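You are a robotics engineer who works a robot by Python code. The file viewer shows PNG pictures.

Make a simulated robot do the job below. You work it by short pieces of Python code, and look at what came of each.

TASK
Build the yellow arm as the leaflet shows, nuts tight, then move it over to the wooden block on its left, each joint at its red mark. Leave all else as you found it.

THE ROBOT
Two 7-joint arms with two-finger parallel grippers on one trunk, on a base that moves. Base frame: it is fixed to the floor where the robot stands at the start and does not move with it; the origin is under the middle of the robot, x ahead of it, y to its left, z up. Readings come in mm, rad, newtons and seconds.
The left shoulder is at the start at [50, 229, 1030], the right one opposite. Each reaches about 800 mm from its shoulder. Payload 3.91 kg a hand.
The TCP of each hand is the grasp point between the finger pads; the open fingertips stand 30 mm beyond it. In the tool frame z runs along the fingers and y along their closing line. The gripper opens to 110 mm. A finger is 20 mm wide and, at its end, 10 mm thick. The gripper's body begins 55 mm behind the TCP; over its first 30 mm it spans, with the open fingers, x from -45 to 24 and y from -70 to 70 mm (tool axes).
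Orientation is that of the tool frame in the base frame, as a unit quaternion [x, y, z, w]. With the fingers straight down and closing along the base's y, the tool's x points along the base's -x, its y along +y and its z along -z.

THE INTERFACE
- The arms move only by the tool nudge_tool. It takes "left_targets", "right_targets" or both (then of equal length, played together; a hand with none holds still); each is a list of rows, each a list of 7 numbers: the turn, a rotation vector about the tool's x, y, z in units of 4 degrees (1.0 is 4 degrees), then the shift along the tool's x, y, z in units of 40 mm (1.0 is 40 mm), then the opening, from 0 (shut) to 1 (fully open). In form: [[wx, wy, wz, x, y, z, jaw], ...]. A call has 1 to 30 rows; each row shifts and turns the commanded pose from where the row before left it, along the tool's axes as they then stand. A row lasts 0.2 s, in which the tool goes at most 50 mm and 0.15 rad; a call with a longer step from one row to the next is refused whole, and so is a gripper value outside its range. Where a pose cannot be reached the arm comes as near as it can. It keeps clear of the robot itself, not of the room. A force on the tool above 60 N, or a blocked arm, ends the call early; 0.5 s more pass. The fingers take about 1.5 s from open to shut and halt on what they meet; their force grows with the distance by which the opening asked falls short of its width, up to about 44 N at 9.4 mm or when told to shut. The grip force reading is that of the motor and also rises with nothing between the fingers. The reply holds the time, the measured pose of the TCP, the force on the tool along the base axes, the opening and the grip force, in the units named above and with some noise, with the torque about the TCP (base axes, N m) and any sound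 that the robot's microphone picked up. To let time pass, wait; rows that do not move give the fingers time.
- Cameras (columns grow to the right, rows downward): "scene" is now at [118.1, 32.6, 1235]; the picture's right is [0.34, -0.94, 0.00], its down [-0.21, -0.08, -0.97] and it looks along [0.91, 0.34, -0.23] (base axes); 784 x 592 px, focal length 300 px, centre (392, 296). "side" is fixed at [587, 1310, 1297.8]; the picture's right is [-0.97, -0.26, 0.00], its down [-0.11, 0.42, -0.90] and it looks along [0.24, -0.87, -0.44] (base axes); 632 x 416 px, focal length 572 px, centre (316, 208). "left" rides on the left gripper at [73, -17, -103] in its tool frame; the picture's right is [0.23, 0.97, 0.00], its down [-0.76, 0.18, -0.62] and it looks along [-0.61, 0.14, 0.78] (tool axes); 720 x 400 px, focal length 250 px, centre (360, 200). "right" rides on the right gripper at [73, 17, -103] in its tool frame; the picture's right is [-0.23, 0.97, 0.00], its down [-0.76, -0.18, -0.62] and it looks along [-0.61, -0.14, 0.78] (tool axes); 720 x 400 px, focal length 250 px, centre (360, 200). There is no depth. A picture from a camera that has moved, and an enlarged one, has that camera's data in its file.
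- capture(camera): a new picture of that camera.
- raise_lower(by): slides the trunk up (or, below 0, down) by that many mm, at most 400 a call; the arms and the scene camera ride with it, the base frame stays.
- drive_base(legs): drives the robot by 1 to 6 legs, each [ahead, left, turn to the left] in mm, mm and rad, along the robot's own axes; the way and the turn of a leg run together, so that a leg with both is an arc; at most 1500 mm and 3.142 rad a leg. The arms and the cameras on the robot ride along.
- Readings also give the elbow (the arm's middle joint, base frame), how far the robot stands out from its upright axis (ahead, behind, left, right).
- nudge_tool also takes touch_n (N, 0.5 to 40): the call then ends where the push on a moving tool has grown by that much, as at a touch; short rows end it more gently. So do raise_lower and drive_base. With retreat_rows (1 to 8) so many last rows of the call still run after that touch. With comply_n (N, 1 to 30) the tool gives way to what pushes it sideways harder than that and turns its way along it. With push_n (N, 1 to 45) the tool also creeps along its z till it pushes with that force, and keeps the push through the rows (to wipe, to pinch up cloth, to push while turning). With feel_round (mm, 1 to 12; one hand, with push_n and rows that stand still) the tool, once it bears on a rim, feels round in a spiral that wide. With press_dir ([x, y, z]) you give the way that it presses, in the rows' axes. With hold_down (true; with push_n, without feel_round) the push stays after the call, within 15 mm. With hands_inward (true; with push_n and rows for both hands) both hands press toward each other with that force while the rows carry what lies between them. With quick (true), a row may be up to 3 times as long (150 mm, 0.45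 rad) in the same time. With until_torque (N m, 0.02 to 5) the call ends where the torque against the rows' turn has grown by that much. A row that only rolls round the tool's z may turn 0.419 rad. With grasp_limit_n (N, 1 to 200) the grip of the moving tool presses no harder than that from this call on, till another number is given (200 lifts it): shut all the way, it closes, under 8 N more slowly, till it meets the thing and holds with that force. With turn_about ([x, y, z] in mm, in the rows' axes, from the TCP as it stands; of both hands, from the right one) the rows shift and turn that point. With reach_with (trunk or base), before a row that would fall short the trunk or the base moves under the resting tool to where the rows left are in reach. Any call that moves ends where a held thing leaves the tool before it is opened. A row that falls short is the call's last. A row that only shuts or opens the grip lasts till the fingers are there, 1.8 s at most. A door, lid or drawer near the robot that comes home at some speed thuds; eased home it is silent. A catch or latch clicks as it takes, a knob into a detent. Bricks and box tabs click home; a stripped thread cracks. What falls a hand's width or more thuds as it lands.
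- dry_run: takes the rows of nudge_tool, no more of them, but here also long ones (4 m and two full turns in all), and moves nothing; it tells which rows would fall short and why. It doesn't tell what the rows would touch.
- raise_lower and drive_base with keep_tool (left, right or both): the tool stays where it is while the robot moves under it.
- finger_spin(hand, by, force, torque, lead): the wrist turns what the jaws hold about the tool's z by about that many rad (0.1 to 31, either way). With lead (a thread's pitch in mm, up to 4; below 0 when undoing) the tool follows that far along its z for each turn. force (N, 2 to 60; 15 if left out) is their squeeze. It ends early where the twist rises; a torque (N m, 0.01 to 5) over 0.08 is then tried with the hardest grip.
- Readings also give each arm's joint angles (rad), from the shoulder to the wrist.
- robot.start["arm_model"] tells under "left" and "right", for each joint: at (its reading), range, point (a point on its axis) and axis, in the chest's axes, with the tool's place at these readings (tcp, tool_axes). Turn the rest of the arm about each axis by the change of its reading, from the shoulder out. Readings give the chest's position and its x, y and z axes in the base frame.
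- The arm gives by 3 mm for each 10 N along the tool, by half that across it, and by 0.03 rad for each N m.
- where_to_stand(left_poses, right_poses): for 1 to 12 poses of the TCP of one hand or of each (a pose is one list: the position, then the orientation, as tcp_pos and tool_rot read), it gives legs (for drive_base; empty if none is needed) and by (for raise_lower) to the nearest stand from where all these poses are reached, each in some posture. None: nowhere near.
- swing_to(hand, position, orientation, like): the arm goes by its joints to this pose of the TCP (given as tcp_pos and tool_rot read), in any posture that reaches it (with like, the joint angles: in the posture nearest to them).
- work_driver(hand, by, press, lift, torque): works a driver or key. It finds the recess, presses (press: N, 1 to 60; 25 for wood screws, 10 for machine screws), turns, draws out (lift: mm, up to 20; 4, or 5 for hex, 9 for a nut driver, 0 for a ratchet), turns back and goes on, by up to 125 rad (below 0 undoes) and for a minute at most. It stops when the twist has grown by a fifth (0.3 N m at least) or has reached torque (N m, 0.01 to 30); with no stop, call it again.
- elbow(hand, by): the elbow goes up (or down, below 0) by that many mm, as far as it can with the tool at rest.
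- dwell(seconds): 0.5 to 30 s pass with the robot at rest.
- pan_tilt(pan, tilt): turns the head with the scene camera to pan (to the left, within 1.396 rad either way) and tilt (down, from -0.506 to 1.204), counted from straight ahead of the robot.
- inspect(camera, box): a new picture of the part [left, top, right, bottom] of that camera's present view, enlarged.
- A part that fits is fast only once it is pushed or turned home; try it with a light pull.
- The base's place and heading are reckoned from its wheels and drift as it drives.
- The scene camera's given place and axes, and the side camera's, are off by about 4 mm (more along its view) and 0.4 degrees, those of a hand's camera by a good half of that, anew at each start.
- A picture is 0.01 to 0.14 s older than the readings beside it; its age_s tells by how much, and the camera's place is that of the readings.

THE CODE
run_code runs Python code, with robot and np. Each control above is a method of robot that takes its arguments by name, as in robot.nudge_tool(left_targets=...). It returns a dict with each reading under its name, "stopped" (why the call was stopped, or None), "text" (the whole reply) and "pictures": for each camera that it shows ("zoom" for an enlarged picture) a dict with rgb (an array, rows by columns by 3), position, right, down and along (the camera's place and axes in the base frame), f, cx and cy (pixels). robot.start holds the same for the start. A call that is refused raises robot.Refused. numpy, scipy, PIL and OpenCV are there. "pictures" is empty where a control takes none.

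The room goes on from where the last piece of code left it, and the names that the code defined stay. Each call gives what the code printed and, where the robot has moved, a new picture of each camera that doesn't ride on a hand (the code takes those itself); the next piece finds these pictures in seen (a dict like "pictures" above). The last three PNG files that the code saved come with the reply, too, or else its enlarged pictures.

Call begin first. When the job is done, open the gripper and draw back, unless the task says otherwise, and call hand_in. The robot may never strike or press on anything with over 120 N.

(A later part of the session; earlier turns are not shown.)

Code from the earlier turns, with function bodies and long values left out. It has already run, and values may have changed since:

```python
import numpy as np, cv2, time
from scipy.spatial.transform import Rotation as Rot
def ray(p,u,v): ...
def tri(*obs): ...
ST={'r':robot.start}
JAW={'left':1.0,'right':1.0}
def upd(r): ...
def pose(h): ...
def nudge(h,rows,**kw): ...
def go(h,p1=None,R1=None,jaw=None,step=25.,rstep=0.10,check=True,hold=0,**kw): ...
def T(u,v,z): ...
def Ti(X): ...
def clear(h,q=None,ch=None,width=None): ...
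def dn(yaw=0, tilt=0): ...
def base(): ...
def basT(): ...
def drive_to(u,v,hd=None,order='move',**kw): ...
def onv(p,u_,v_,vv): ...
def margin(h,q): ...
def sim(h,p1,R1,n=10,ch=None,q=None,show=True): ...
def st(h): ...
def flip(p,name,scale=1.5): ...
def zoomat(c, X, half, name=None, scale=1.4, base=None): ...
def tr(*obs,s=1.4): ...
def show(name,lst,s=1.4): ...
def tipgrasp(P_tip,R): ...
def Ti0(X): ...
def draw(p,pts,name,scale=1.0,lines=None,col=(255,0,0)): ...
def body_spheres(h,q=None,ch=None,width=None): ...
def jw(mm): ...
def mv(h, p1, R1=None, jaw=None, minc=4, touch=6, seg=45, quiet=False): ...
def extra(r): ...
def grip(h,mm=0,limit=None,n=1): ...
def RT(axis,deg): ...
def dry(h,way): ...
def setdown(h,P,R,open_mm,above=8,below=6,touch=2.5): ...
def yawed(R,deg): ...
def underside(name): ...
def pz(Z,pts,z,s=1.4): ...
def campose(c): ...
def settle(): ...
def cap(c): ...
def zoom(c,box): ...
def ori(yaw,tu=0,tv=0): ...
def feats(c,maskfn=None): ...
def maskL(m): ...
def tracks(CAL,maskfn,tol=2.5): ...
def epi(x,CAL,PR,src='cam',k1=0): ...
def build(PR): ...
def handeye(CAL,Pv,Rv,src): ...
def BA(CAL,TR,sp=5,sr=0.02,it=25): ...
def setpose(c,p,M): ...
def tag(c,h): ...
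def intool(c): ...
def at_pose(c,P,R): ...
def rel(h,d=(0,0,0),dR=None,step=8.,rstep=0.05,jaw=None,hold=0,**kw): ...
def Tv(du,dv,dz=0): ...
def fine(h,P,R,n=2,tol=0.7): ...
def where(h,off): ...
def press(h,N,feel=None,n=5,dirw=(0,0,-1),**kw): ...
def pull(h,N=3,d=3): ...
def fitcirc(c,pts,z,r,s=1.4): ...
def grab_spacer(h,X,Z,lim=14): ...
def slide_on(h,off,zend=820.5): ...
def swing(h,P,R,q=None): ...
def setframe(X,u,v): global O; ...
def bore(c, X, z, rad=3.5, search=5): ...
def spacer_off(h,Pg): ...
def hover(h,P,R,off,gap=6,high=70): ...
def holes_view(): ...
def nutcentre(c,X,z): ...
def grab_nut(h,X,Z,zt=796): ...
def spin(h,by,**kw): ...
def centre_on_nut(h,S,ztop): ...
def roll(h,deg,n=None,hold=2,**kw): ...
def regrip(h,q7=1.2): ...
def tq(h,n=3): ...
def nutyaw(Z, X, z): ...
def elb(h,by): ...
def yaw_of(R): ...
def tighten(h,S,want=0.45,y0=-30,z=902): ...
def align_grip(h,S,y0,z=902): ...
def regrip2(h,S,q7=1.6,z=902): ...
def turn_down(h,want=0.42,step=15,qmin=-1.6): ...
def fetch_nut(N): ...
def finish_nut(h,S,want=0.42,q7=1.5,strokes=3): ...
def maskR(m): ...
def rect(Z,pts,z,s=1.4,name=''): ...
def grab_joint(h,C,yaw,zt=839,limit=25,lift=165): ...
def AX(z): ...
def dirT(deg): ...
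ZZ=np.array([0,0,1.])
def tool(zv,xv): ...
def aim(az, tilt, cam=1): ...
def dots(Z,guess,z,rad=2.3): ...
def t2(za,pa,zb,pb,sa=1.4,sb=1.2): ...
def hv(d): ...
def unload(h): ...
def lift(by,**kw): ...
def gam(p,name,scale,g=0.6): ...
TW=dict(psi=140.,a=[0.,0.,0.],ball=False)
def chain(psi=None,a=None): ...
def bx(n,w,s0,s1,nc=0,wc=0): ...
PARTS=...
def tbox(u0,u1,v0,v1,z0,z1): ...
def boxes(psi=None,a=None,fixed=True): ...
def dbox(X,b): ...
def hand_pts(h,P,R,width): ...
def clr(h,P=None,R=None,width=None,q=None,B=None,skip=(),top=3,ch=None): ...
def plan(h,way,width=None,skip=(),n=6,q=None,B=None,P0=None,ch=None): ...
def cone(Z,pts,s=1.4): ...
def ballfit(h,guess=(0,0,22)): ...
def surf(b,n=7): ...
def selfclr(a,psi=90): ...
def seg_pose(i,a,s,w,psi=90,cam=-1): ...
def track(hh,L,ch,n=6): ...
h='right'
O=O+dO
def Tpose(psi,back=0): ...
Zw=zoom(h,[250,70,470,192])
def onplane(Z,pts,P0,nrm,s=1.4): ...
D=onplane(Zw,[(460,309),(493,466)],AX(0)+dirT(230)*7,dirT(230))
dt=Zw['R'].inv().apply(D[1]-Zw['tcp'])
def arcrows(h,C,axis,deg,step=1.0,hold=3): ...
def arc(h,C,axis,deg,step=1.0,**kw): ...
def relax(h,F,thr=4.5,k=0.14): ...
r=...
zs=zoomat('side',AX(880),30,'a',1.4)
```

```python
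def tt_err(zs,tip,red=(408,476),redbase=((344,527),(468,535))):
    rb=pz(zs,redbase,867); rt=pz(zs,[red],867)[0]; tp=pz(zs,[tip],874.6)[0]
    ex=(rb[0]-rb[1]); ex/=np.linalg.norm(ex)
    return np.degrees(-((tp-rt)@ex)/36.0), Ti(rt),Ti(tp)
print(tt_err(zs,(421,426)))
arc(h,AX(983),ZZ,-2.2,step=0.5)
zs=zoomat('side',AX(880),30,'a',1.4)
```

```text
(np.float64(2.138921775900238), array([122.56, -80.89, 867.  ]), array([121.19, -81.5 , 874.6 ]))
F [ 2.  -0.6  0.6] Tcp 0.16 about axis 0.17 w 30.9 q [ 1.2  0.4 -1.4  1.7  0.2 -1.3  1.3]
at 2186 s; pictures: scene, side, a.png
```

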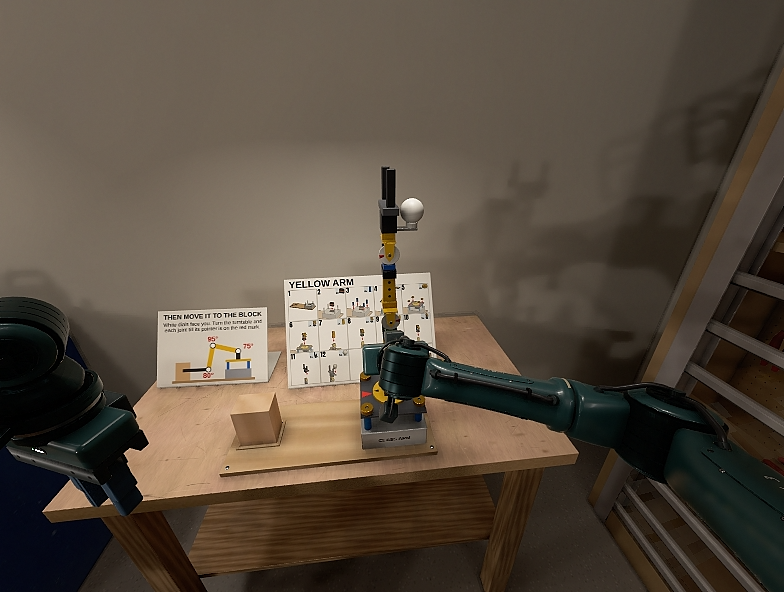

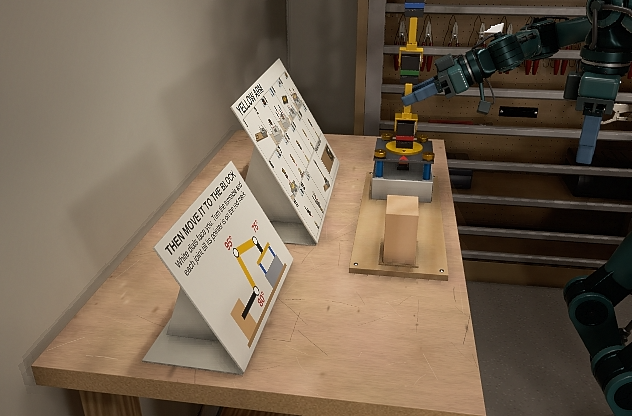

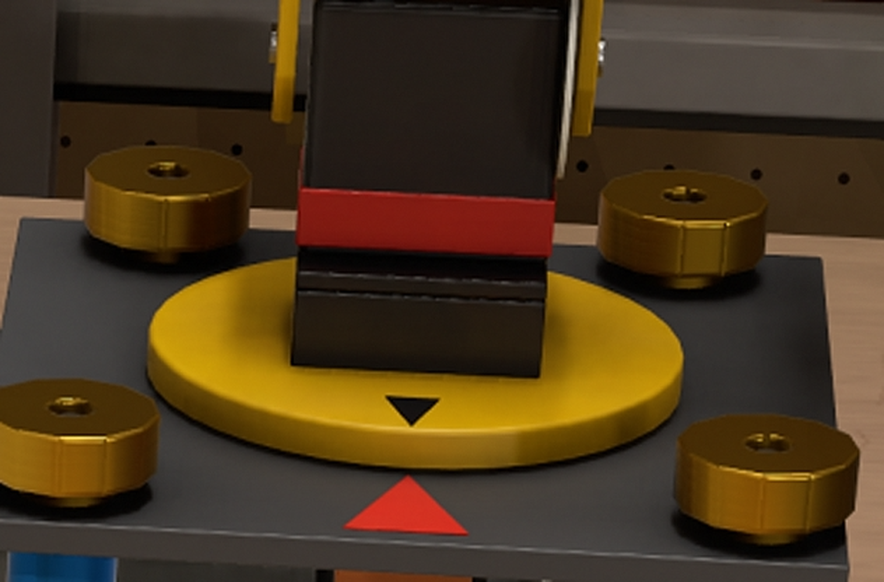

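```python
print(tt_err(zs,(412,426)))
nudge(h,[[0,0,0,0,0,0,jw(50)]]*3); TW['psi']=90.
r=go(h,*Tpose(90,80),step=10,touch_n=3); assert not r['stopped']
zs=zoomat('side',AX(880),30,'a',1.4)
lift(60)
way=[(T(10,-125,1150),aim(0,80,-1)),seg_pose(3,[0,0,0],76,110),seg_pose(3,[0,0,0],76,57)]
q=plan(h,way,width=48); 
for x in (-20,-40,-60,-80):
    q=plan(h,[seg_pose(3,[0,0,x],76,57)],width=27,q=q,P0=seg_pose(3,[0,0,x+20],76,57),B=boxes(90,[0,0,x]),skip=list(PARTS[3])+['ball'],n=3)
print(dry(h,way+[seg_pose(3,[0,0,x],76,57) for x in (-20,-40,-60,-80)]))
```

```text
(np.float64(0.08663550993434757), array([122.56, -80.89, 867.  ]), array([122.49, -81.31, 874.6 ]))
chest 1222.8 None
[  10. -125. 1150.] q [ 1.28  0.49 -1.42  2.13 -0.04 -1.63  1.44] err 0.0 margin 0.38 near (43.8, 'gyoke', 'finger') signs 352
[   9. -125. 1265.] q [ 1.46  0.47 -1.31  2.14  0.01 -1.66  1.34] err 0.0 margin 0.35 near (38.0, 'bar', 'finger') signs 404
[  62. -125. 1265.] q [ 1.46  0.46 -1.31  1.96  0.01 -1.49  1.34] err 0.0 margin 0.38 near (9.0, 'ball', 'finger') signs 409
[  62. -151. 1260.] q [ 1.34  0.51 -1.19  2.   -0.03 -1.45  1.6 ] err 0.0 margin 0.51 near (43.4, 'bdial', 'finger') signs 401
[  62. -174. 1247.] q [ 1.21  0.55 -1.08  2.04 -0.08 -1.39  1.87] err 0.0 margin 0.47 near (41.9, 'bdial', 'finger') signs 389
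[  62. -191. 1227.] q [ 1.06  0.57 -0.97  2.07 -0.14 -1.33  2.15] err 0.0 margin 0.45 near (42.0, 'bdial', 'finger') signs 375
[  62. -200. 1202.] q [ 0.9   0.55 -0.87  2.08 -0.22 -1.26  2.44] err 0.0 margin 0.44 near (42.1, 'bdial', 'finger') signs 361
every row is in reach
at 2192 s; pictures: scene, side, a.png
```

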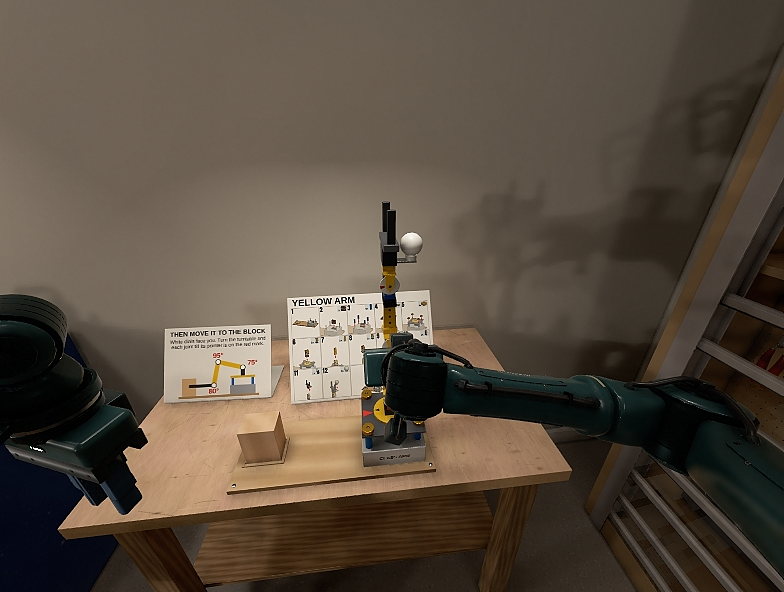

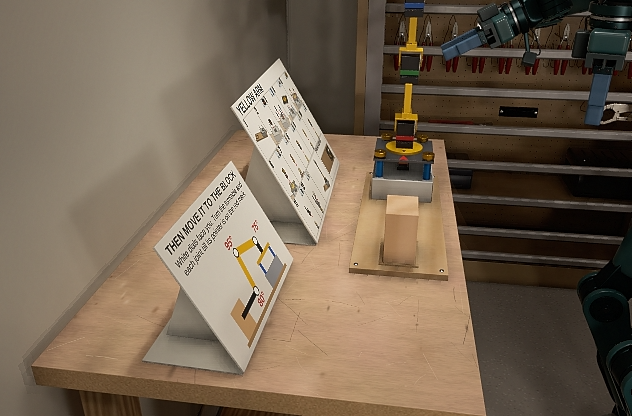

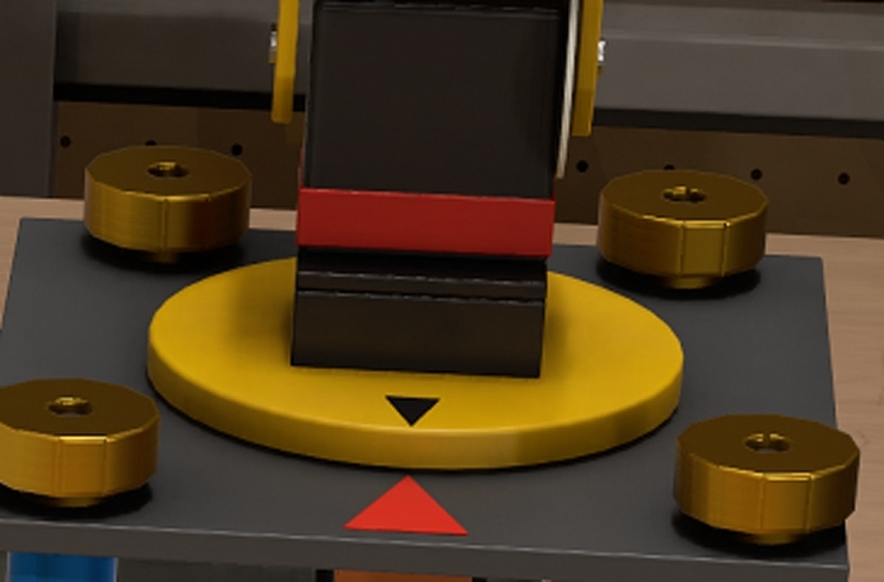

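```python
r=go(h,T(0,-125,1170),aim(0,55,-1),jaw=jw(70),hold=2); settle()
Zd1=zoomat(h,AX(1188)+Tv(-24,0),70); gam(Zd1,'a',1.4,0.75); Zd0=zoomat(h,AX(1057)+Tv(-24,0),70); gam(Zd0,'c',1.4,0.75)
r=go(h,*seg_pose(3,[0,0,0],76,110),jaw=jw(50),hold=2); settle()
Zd2=zoom(h,[200,0,520,178]); gam(Zd2,'b',1.4,0.7)
```

```text
at 2197 s; pictures: scene, side, a.png, c.png, b.png
```

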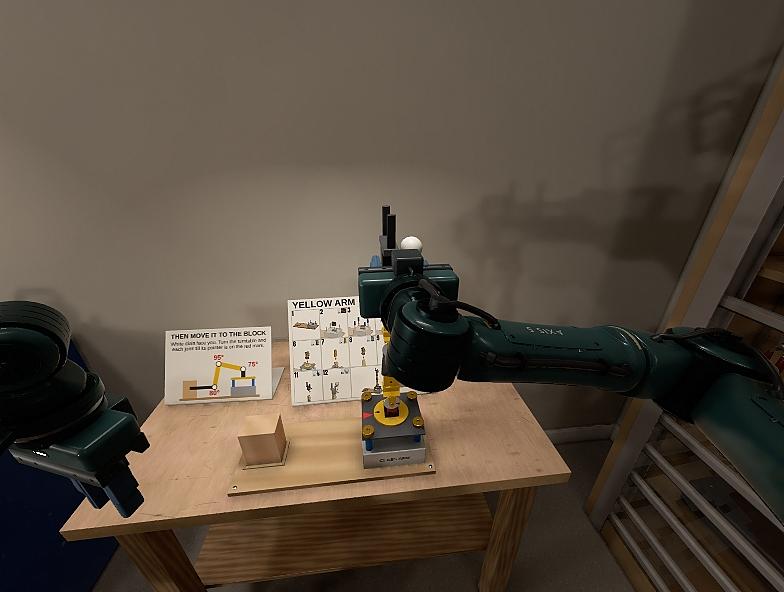

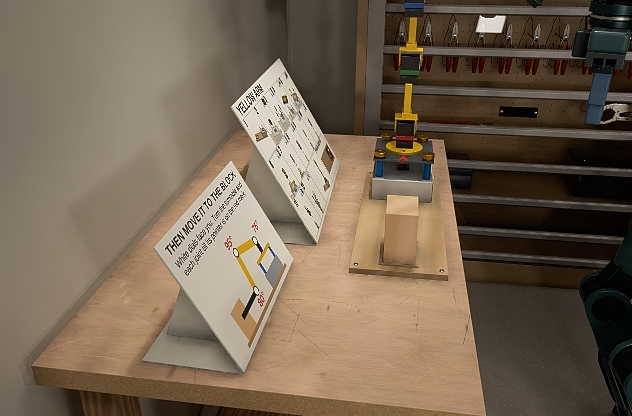

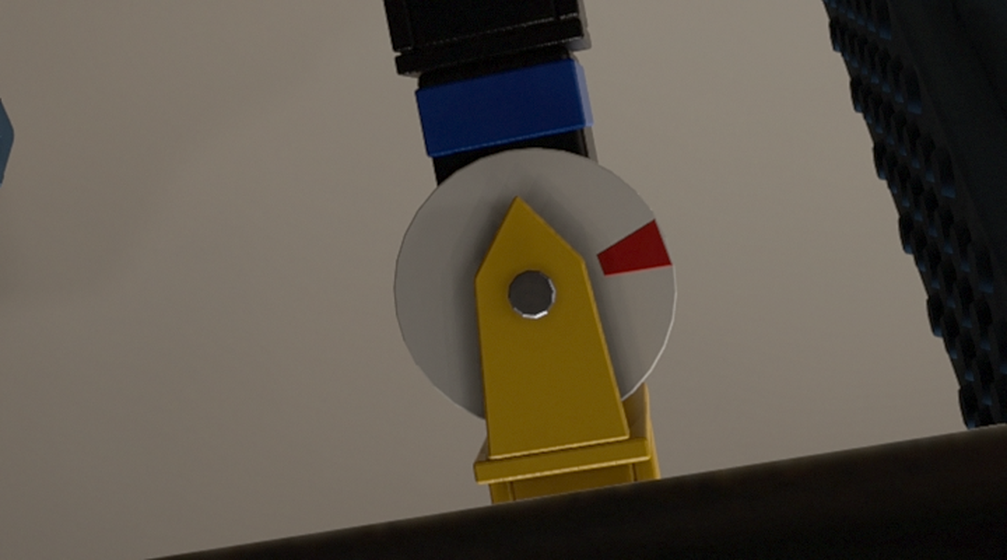

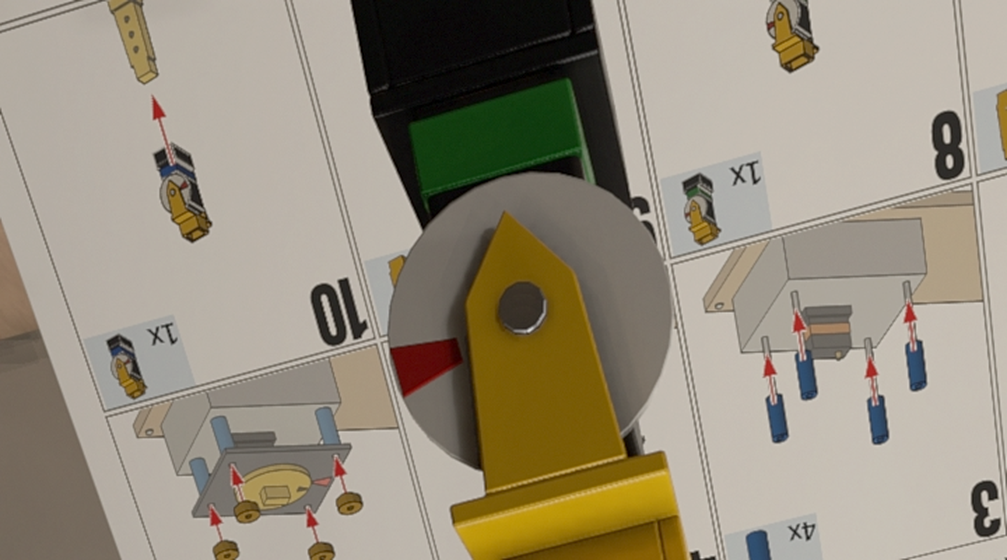

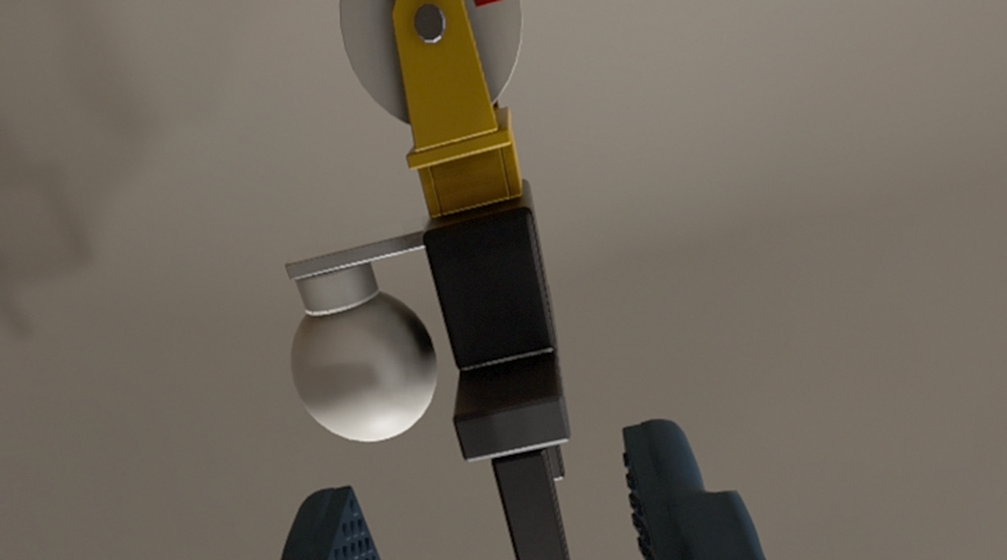

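```python
UU=Tv(1,0,0)
def onw(Z,pts,w,s=1.4): return Ti(onplane(Z,pts,AX(0)-UU*w,UU,s))
def angvz(d): return np.degrees(np.arctan2(d[1],d[2]))   # from +z toward +v
def dial(Z,pin,tip,sh,red,name=''):
    p=onw(Z,[pin],24.2)[0]; t=onw(Z,[tip],23)[0]; s=onw(Z,sh,23).mean(0); R_=onw(Z,red,20)
    ap=angvz(s-t); am=angvz(p-R_.mean(0)); am2=angvz((R_[0]+R_[3]-R_[1]-R_[2]))
    print(name,'pin',np.round(p,1),'pointer lean',round(ap,1),'(from pin',round(angvz(p-t),1),') mark at',round(am,1),round(am2,1),'to go',round((am-ap+180)%360-180,1),'r',np.round(np.linalg.norm((R_-p)[:,1:],axis=1),1))
    return p,ap,am
pb,_,_=dial(Zd1,(532,294),(517,196),[(490,458),(628,434)],[(597,255),(654,220),(672,264),(605,275)],'blue')
pg_,_,_=dial(Zd0,(522,307),(505,211),[(487,490),(626,455)],[(456,339),(391,348),(402,396),(462,362)],'green')
print(onw(Zd2,[(429,23)],24.2)); e=onw(Zd2,[(454,420),(565,399),(569,440),(467,461)],45); print(e,e.mean(0))
print(show('bluepin',[[(Zd1,532,294),(Zd2,429,23)]]))
```

```text
blue pin [  95.2 -121.8 1190.3] pointer lean -0.8 (from pin -1.1 ) mark at -79.0 -79.4 to go -78.2 r [ 9.  17.3 17.4  9.1]
green pin [  95.2 -123.3 1060.8] pointer lean 0.8 (from pin 0.3 ) mark at 95.9 94.3 to go 95.0 r [ 9.  17.2 17.5  9.1]
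[[  95.25 -123.69 1190.67]]
[[  74.45 -136.35 1259.57]
 [  74.45 -111.33 1260.3 ]
 [  74.45 -112.15 1269.99]
 [  74.45 -136.04 1269.88]] [  74.45 -123.97 1264.93]
bluepin [  97.39 -122.93 1190.59] [0.94, 0.94]
[[ 686.08  114.87 1190.59]]
at 2197 s; pictures: none, as the robot has not moved
```

```python
Rh=aim(0,90,-1)
r=go(h,T(63,-123.8,1265),Rh,step=8,touch_n=3,jaw=jw(46)); assert not r['stopped']; settle(); st(h)
Zd3=zoom(h,[200,0,520,178]); gam(Zd3,'b',1.4,0.7)
```

```text
right T [  62.14 -123.17 1266.2 ] x [0.003, 0.001, -1.0] z [1.0, 0.006, 0.003] F [0.5 0.1 0.3] w 45.6 f 0.0 q [ 1.46  0.45 -1.32  1.96 -0.01 -1.48  1.35] cz 1228.9
at 2200 s; pictures: scene, side, b.png
```

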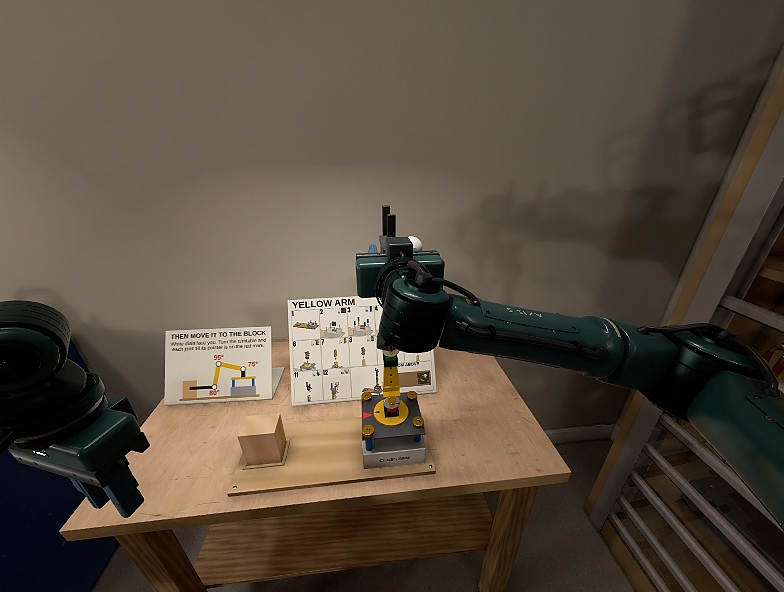

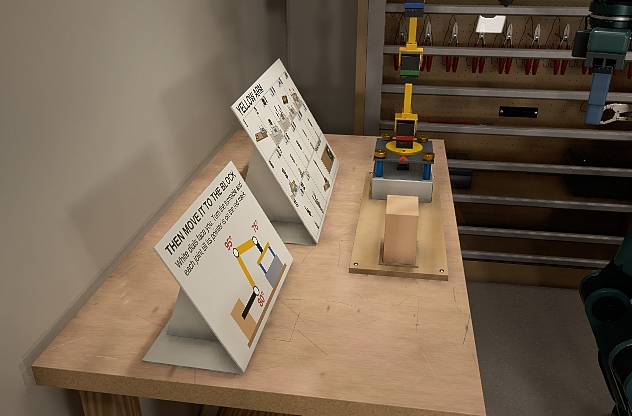

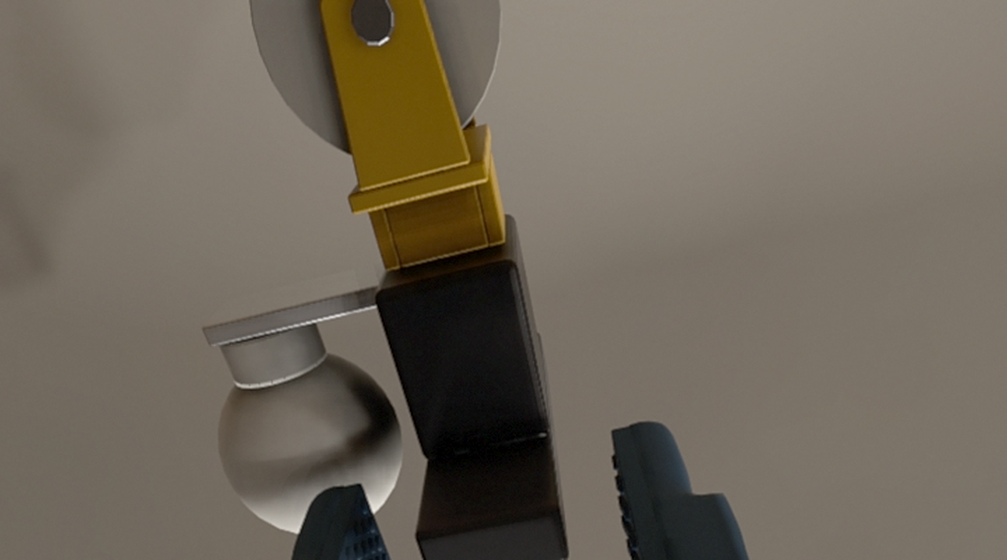

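```python
def toolpt(Z,pts,w): return np.array([Z['R'].inv().apply(T(*y)-Z['tcp']) for y in onw(Z,pts,w)])
e=toolpt(Zd3,[(417,537),(562,511)],45); pn=toolpt(Zd3,[(373,16)],24.2)[0]; print(e,e.mean(0),pn)
dy=e[:,1].mean()
if abs(dy)>0.5: rel(h,Zd3['R'].apply([0,dy,0]),hold=2)
grip(h,0,8); settle(); r=ST['r']; print(r['right_contact_force'],r['right_wrist_torque'])
grip(h,0,200); settle(); r=ST['r']; print(r['right_contact_force'],r['right_wrist_torque'])
Zd3=zoom(h,[200,0,520,178]); gam(Zd3,'b',1.4,0.7)
```

```text
[[  5.41 -12.45  13.11]
 [  4.82  12.84  13.27]] [ 5.12  0.19 13.19] [74.92  0.38 33.83]
grip 25.5 8.8 F [-0.3, -0.3, -0.4] None
[-0.1, -0.1, -0.3] [0.01, -0.01, -0.01]
grip 25.0 41.3 F [-0.9, -0.8, 0.5] None
[0.3, -0.1, 0.4] [0.0, -0.01, 0.06]
at 2204 s; pictures: scene, side, b.png
```

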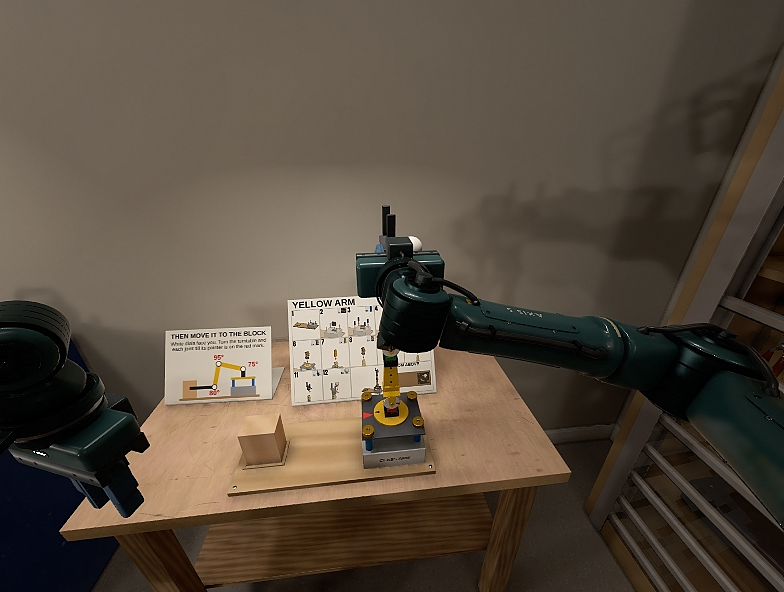

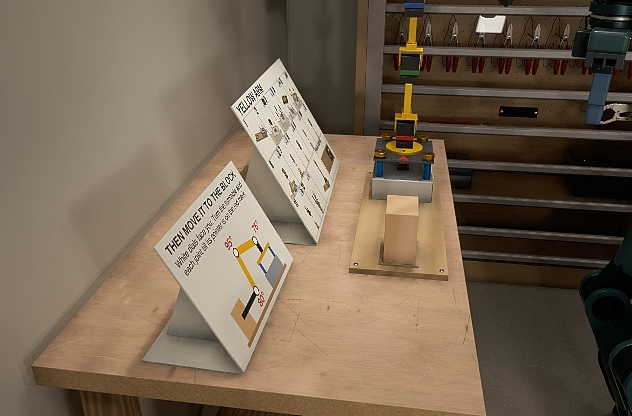

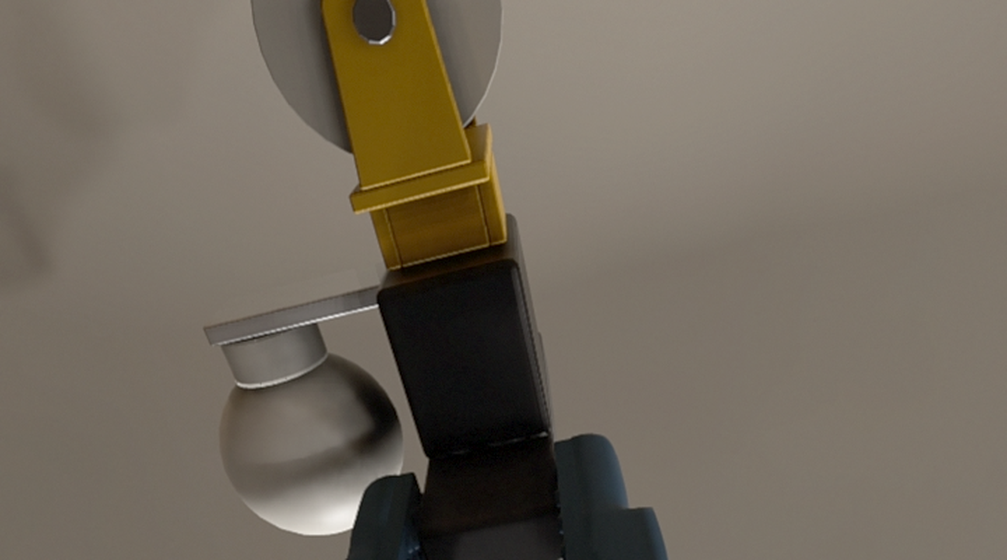

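```python
pn=np.array([74.95,0.55,34.]); c=cap(h); CB=c['tcp']+c['R'].apply(pn); print(Ti(CB))
def hinge(h,pn):
    c=cap(h); return c['tcp']+c['R'].apply(pn)
for k in range(2): r,F=arc(h,hinge(h,pn),UU,5)
Zd3=zoom(h,[200,0,520,178]); gam(Zd3,'b',1.4,0.7); print(Ti(hinge(h,pn))); zc=zoomat('scene',AX(1000),90,'a',1.2)
```

```text
[  95.37 -122.15 1191.76]
F [-0.1 -0.4 -0.6] Tcp -0.11 about axis -0.08 w 25.0 q [ 1.4  0.5 -1.3  2.  -0.  -1.5  1.4] 
F [ 0.8 -0.8  0. ] Tcp -0.06 about axis 0.0 w 25.0 q [ 1.4  0.5 -1.3  2.  -0.  -1.5  1.5] 
[  95.78 -122.54 1191.88]
at 2207 s; pictures: scene, side, b.png, a.png
```

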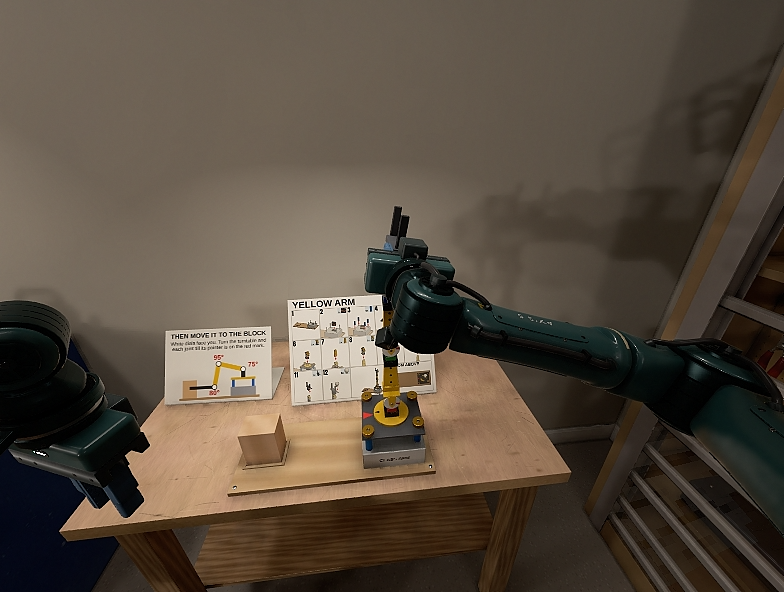

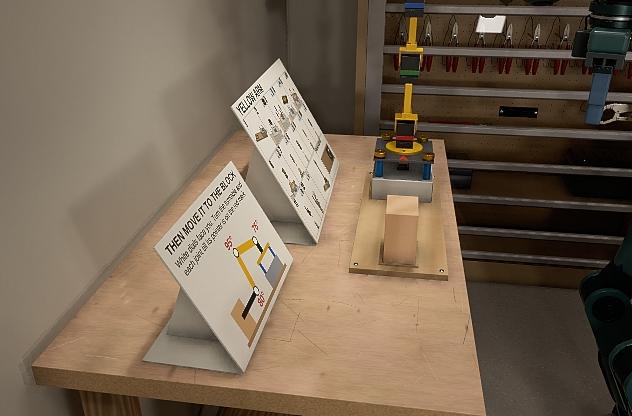

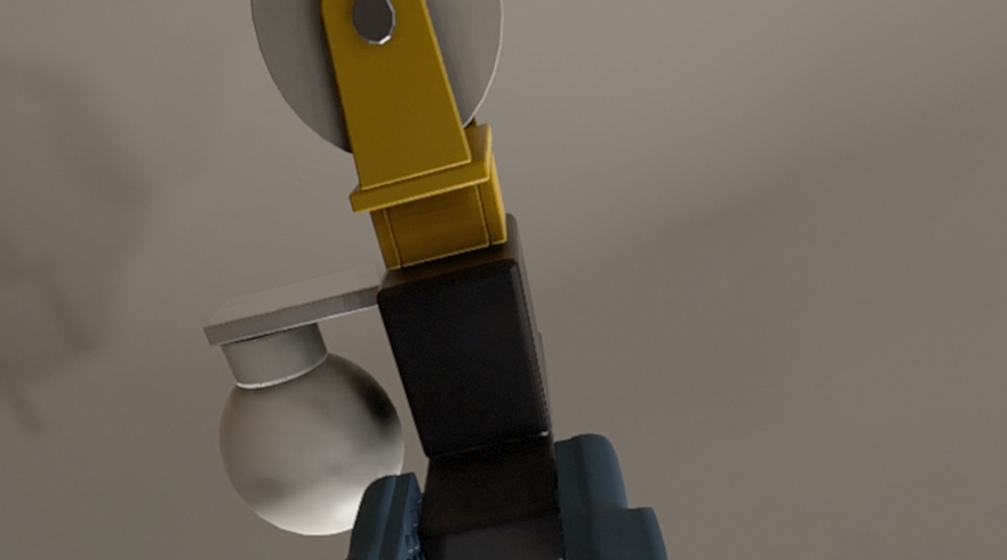

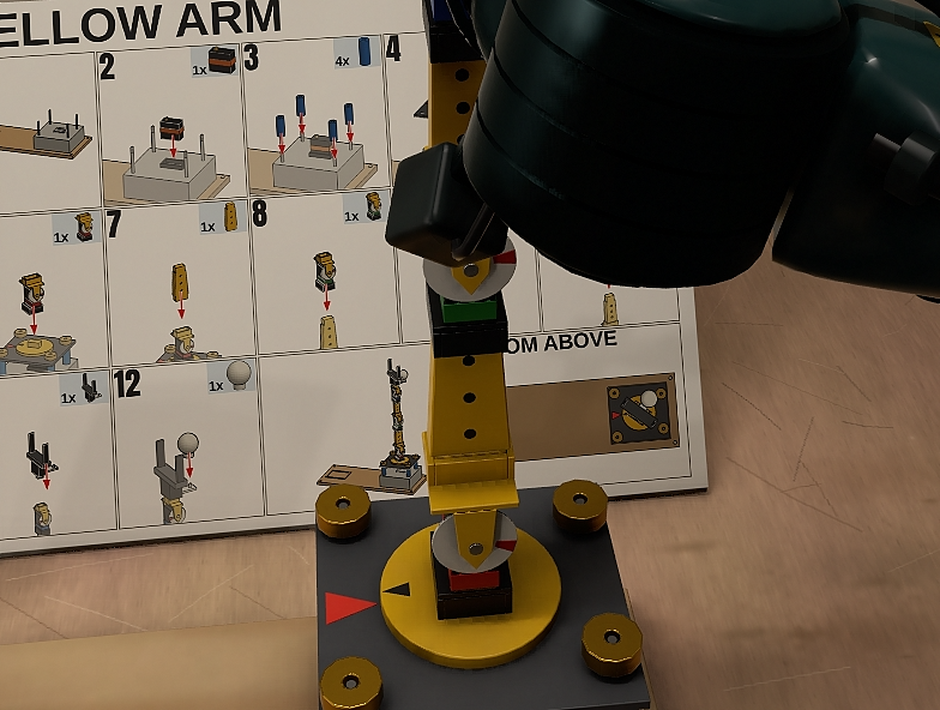

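```python
for dg in [6]*11+[2.6]:
    r,F=arc(h,hinge(h,pn),UU,dg); assert not r['stopped'] and np.linalg.norm(F)<18
    relax(h,F)
st(h); print(Ti(hinge(h,pn)))
Zd3=zoom(h,[200,0,520,178]); gam(Zd3,'b',1.4,0.7); zc=zoomat('scene',AX(1150),90,'a',1.2)
```

```text
F [ 0.1 -0.5 -0.2] Tcp -0.08 about axis -0.04 w 25.0 q [ 1.4  0.5 -1.2  2.  -0.  -1.5  1.5] 
F [-1.  -0.1  0. ] Tcp -0.08 about axis -0.08 w 25.0 q [ 1.3  0.5 -1.2  2.  -0.1 -1.4  1.6] 
F [ 0.6  0.4 -0.6] Tcp -0.14 about axis -0.14 w 25.0 q [ 1.3  0.5 -1.2  2.  -0.1 -1.4  1.7] 
F [ 0.7 -0.5  0.8] Tcp -0.28 about axis -0.28 w 25.0 q [ 1.2  0.5 -1.1  2.  -0.1 -1.4  1.8] 
F [ 1.9  0.1 -1.2] Tcp -0.37 about axis -0.32 w 25.0 q [ 1.2  0.5 -1.1  2.  -0.1 -1.4  1.9] 
F [ 0.4 -0.4 -0.7] Tcp -0.41 about axis -0.35 w 25.0 q [ 1.2  0.6 -1.1  2.  -0.1 -1.4  2. ] 
F [ 0.5 -0.4  0. ] Tcp -0.44 about axis -0.43 w 25.0 q [ 1.1  0.6 -1.   2.1 -0.1 -1.4  2. ] 
F [ 1.3 -0.5 -0.1] Tcp -0.33 about axis -0.31 w 25.0 q [ 1.1  0.6 -1.   2.1 -0.2 -1.3  2.1] 
F [ 0.5  0.4 -0.4] Tcp -0.38 about axis -0.37 w 25.0 q [ 1.   0.6 -1.   2.1 -0.2 -1.3  2.2] 
F [1.6 0.3 0.1] Tcp -0.39 about axis -0.41 w 25.0 q [ 1.   0.6 -0.9  2.1 -0.2 -1.3  2.3] 
F [ 1.2 -0.1  0. ] Tcp -0.48 about axis -0.48 w 25.0 q [ 0.9  0.5 -0.9  2.1 -0.2 -1.3  2.4] 
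F [ 0.2 -0.9  0.3] Tcp -0.5 about axis -0.51 w 25.0 q [ 0.9  0.5 -0.9  2.1 -0.2 -1.3  2.4] 
right T [  62.24 -195.88 1208.2 ] x [0.003, 0.976, -0.219] z [1.0, -0.002, 0.001] F [ 0.3 -0.9  0.3] w 25.0 f 41.6 q [ 0.92  0.55 -0.9   2.07 -0.23 -1.28  2.41] cz 1228.3
[  96.59 -122.62 1192.03]
at 2230 s; pictures: scene, side, b.png, a.png
```

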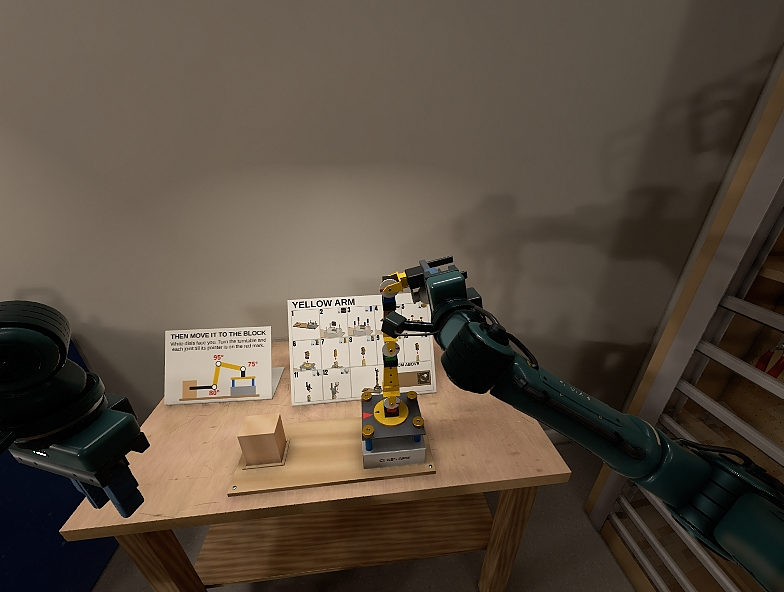

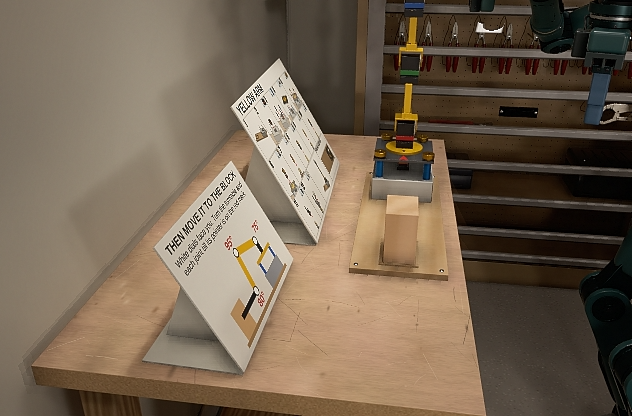

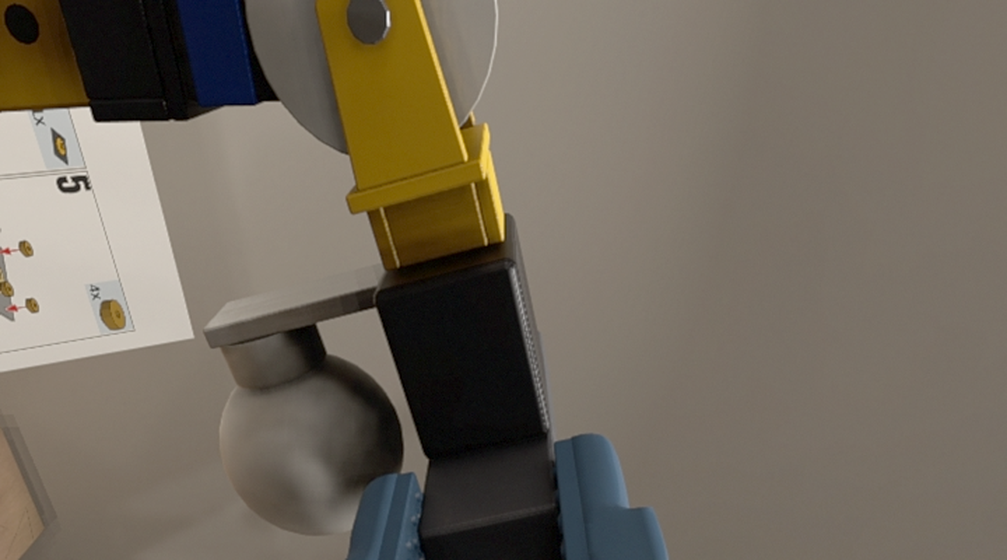

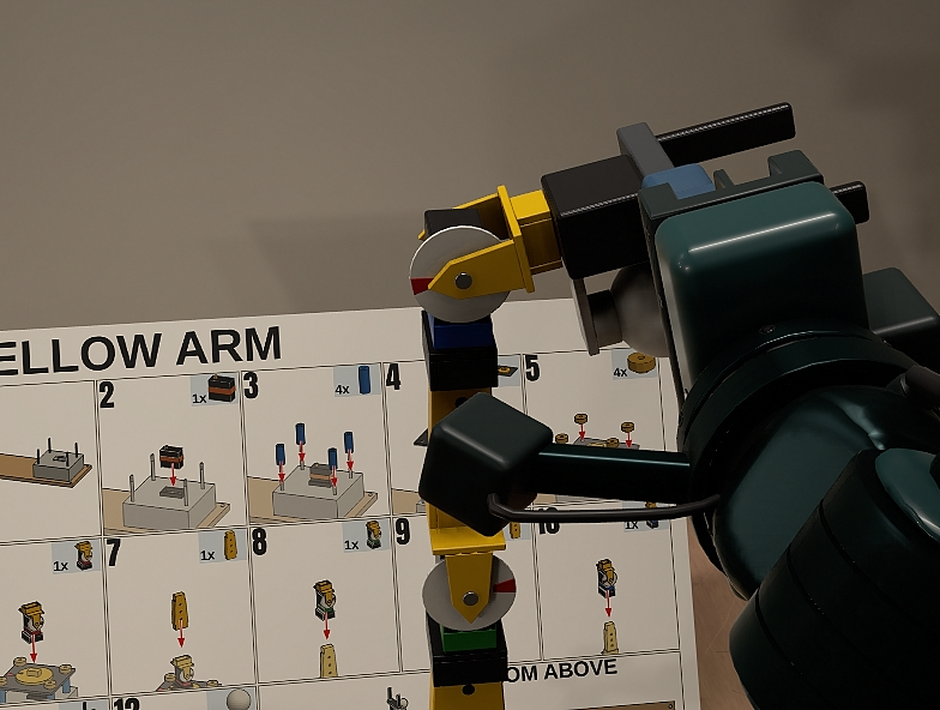

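```python
zc=zoomat('scene',T(95,-123,1191),22); gam(zc,'a',1.2,0.8)
```

```text
at 2230 s; pictures: a.png
```

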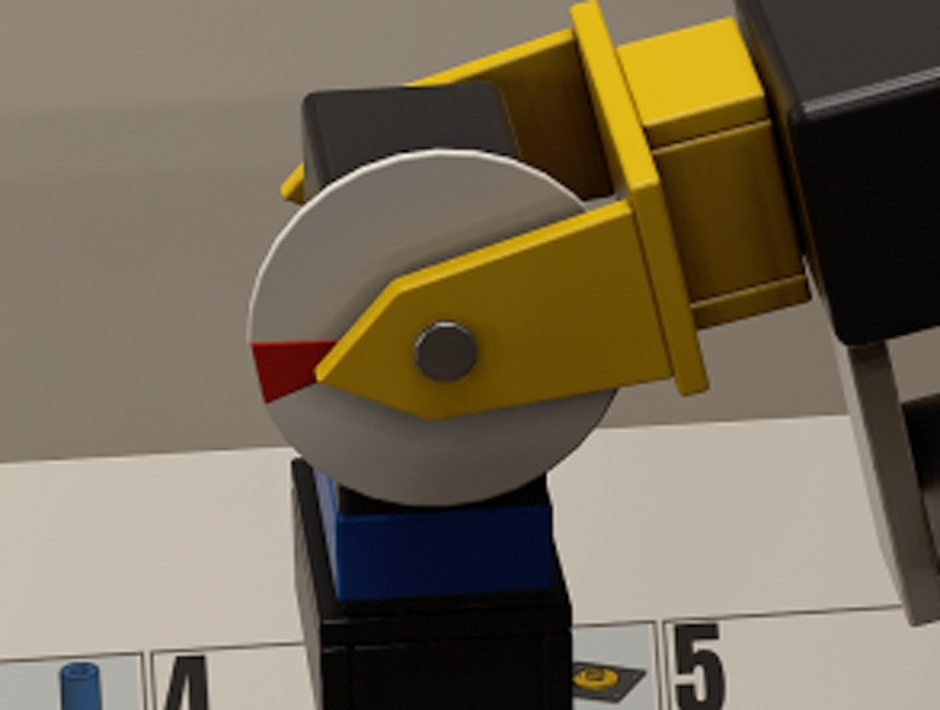

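```python
def circ(P):
    A=np.c_[2*P,np.ones(len(P))]; x=np.linalg.lstsq(A,(P**2).sum(1),rcond=None)[0]; return x[:2],np.sqrt(x[2]+x[0]**2+x[1]**2)
def dial2(Z,rim,red,tip,sh,s=1.2,name=''):
    c,rr=circ(onw(Z,rim,20,s)[:,1:]); R_=onw(Z,red,20,s)[:,1:]; t=onw(Z,[tip],23,s)[0]; sm=onw(Z,sh,23,s).mean(0)
    d=c-R_.mean(0); am=np.degrees(np.arctan2(d[0],d[1])); ap=angvz(sm-t); e=(am-ap+180)%360-180
    print(name,'centre',np.round(c,1),'r',round(rr,1),'mark',round(am,1),'pointer',round(ap,1),'to go',round(e,1)); return e
dial2(zc,[(250,330),(300,213),(440,154),(575,203),(445,506),(290,438),(570,461)],[(252,343),(268,404)],(318,377),[(633,208),(671,376)],name='blue')
```

```text
blue centre [-121.  1191.1] r 17.9 mark -78.9 pointer -77.1 to go -1.8
at 2230 s; pictures: none, as the robot has not moved
```

```python
r,F=arc(h,hinge(h,pn),UU,1.8,step=0.5)
for k in range(3): r,F=arc(h,hinge(h,pn),UU,-0.5,step=0.5)
zc=zoomat('scene',T(95,-123,1191),22); gam(zc,'a',1.2,0.8)
```

```text
F [ 0.2 -0.8 -0.2] Tcp -0.45 about axis -0.42 w 25.0 q [ 0.9  0.5 -0.9  2.1 -0.2 -1.3  2.4] 
F [ 0.9 -0.3 -1.1] Tcp -0.41 about axis -0.33 w 25.0 q [ 0.9  0.5 -0.9  2.1 -0.2 -1.3  2.4] 
F [ 0.3  0.4 -0.5] Tcp -0.39 about axis -0.36 w 25.0 q [ 0.9  0.5 -0.9  2.1 -0.2 -1.3  2.4] 
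F [0.6 0.4 0.4] Tcp -0.36 about axis -0.39 w 25.0 q [ 0.9  0.5 -0.9  2.1 -0.2 -1.3  2.4]
at 2234 s; pictures: scene, side, a.png
```

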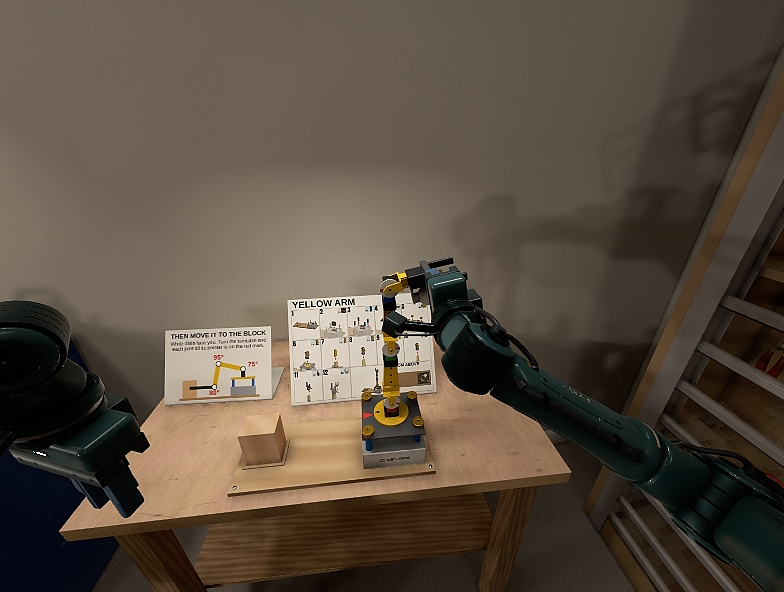

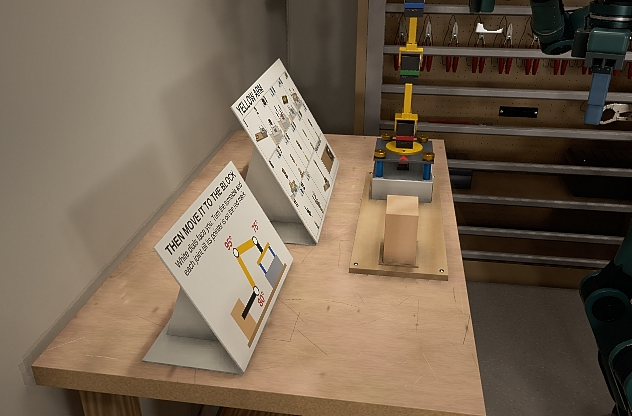

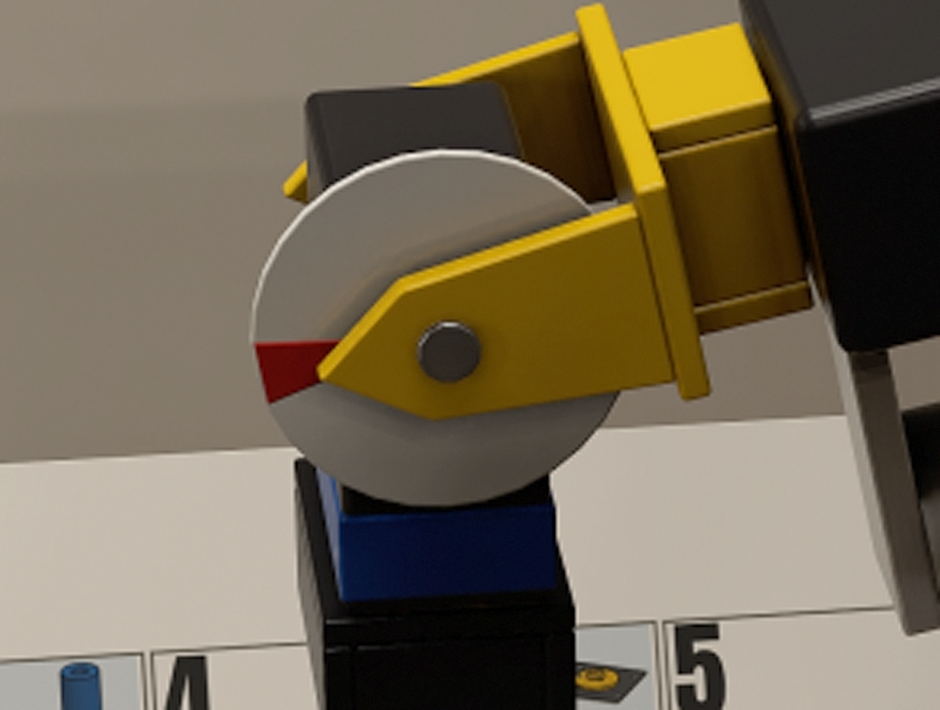

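```python
r,F=arc(h,hinge(h,pn),UU,1.5,step=0.5)
zc=zoomat('scene',T(95,-123,1191),22); gam(zc,'a',1.2,0.8)
r=nudge(h,[[0,0,0,0,0,0,jw(31)]]*4); print(r['right_contact_force'],r['right_wrist_torque'],r['right_grip_width'])
r=upd(robot.dwell(seconds=2)); print(r['right_contact_force'],r['right_wrist_torque'])
zc=zoomat('scene',T(95,-123,1191),22); gam(zc,'b',1.2,0.8); Zd3=zoom(h,[200,0,520,178]); gam(Zd3,'c',1.4,0.7)
```

```text
F [ 1.  -0.3 -1. ] Tcp -0.41 about axis -0.34 w 25.0 q [ 0.9  0.5 -0.9  2.1 -0.2 -1.3  2.4] 
[0.6, 0.2, -0.1] [0.02, 0.01, -0.03] 30.9
[1.4, -0.1, 1.0] [0.0, -0.02, 0.0]
at 2240 s; pictures: scene, side, a.png, b.png, c.png
```

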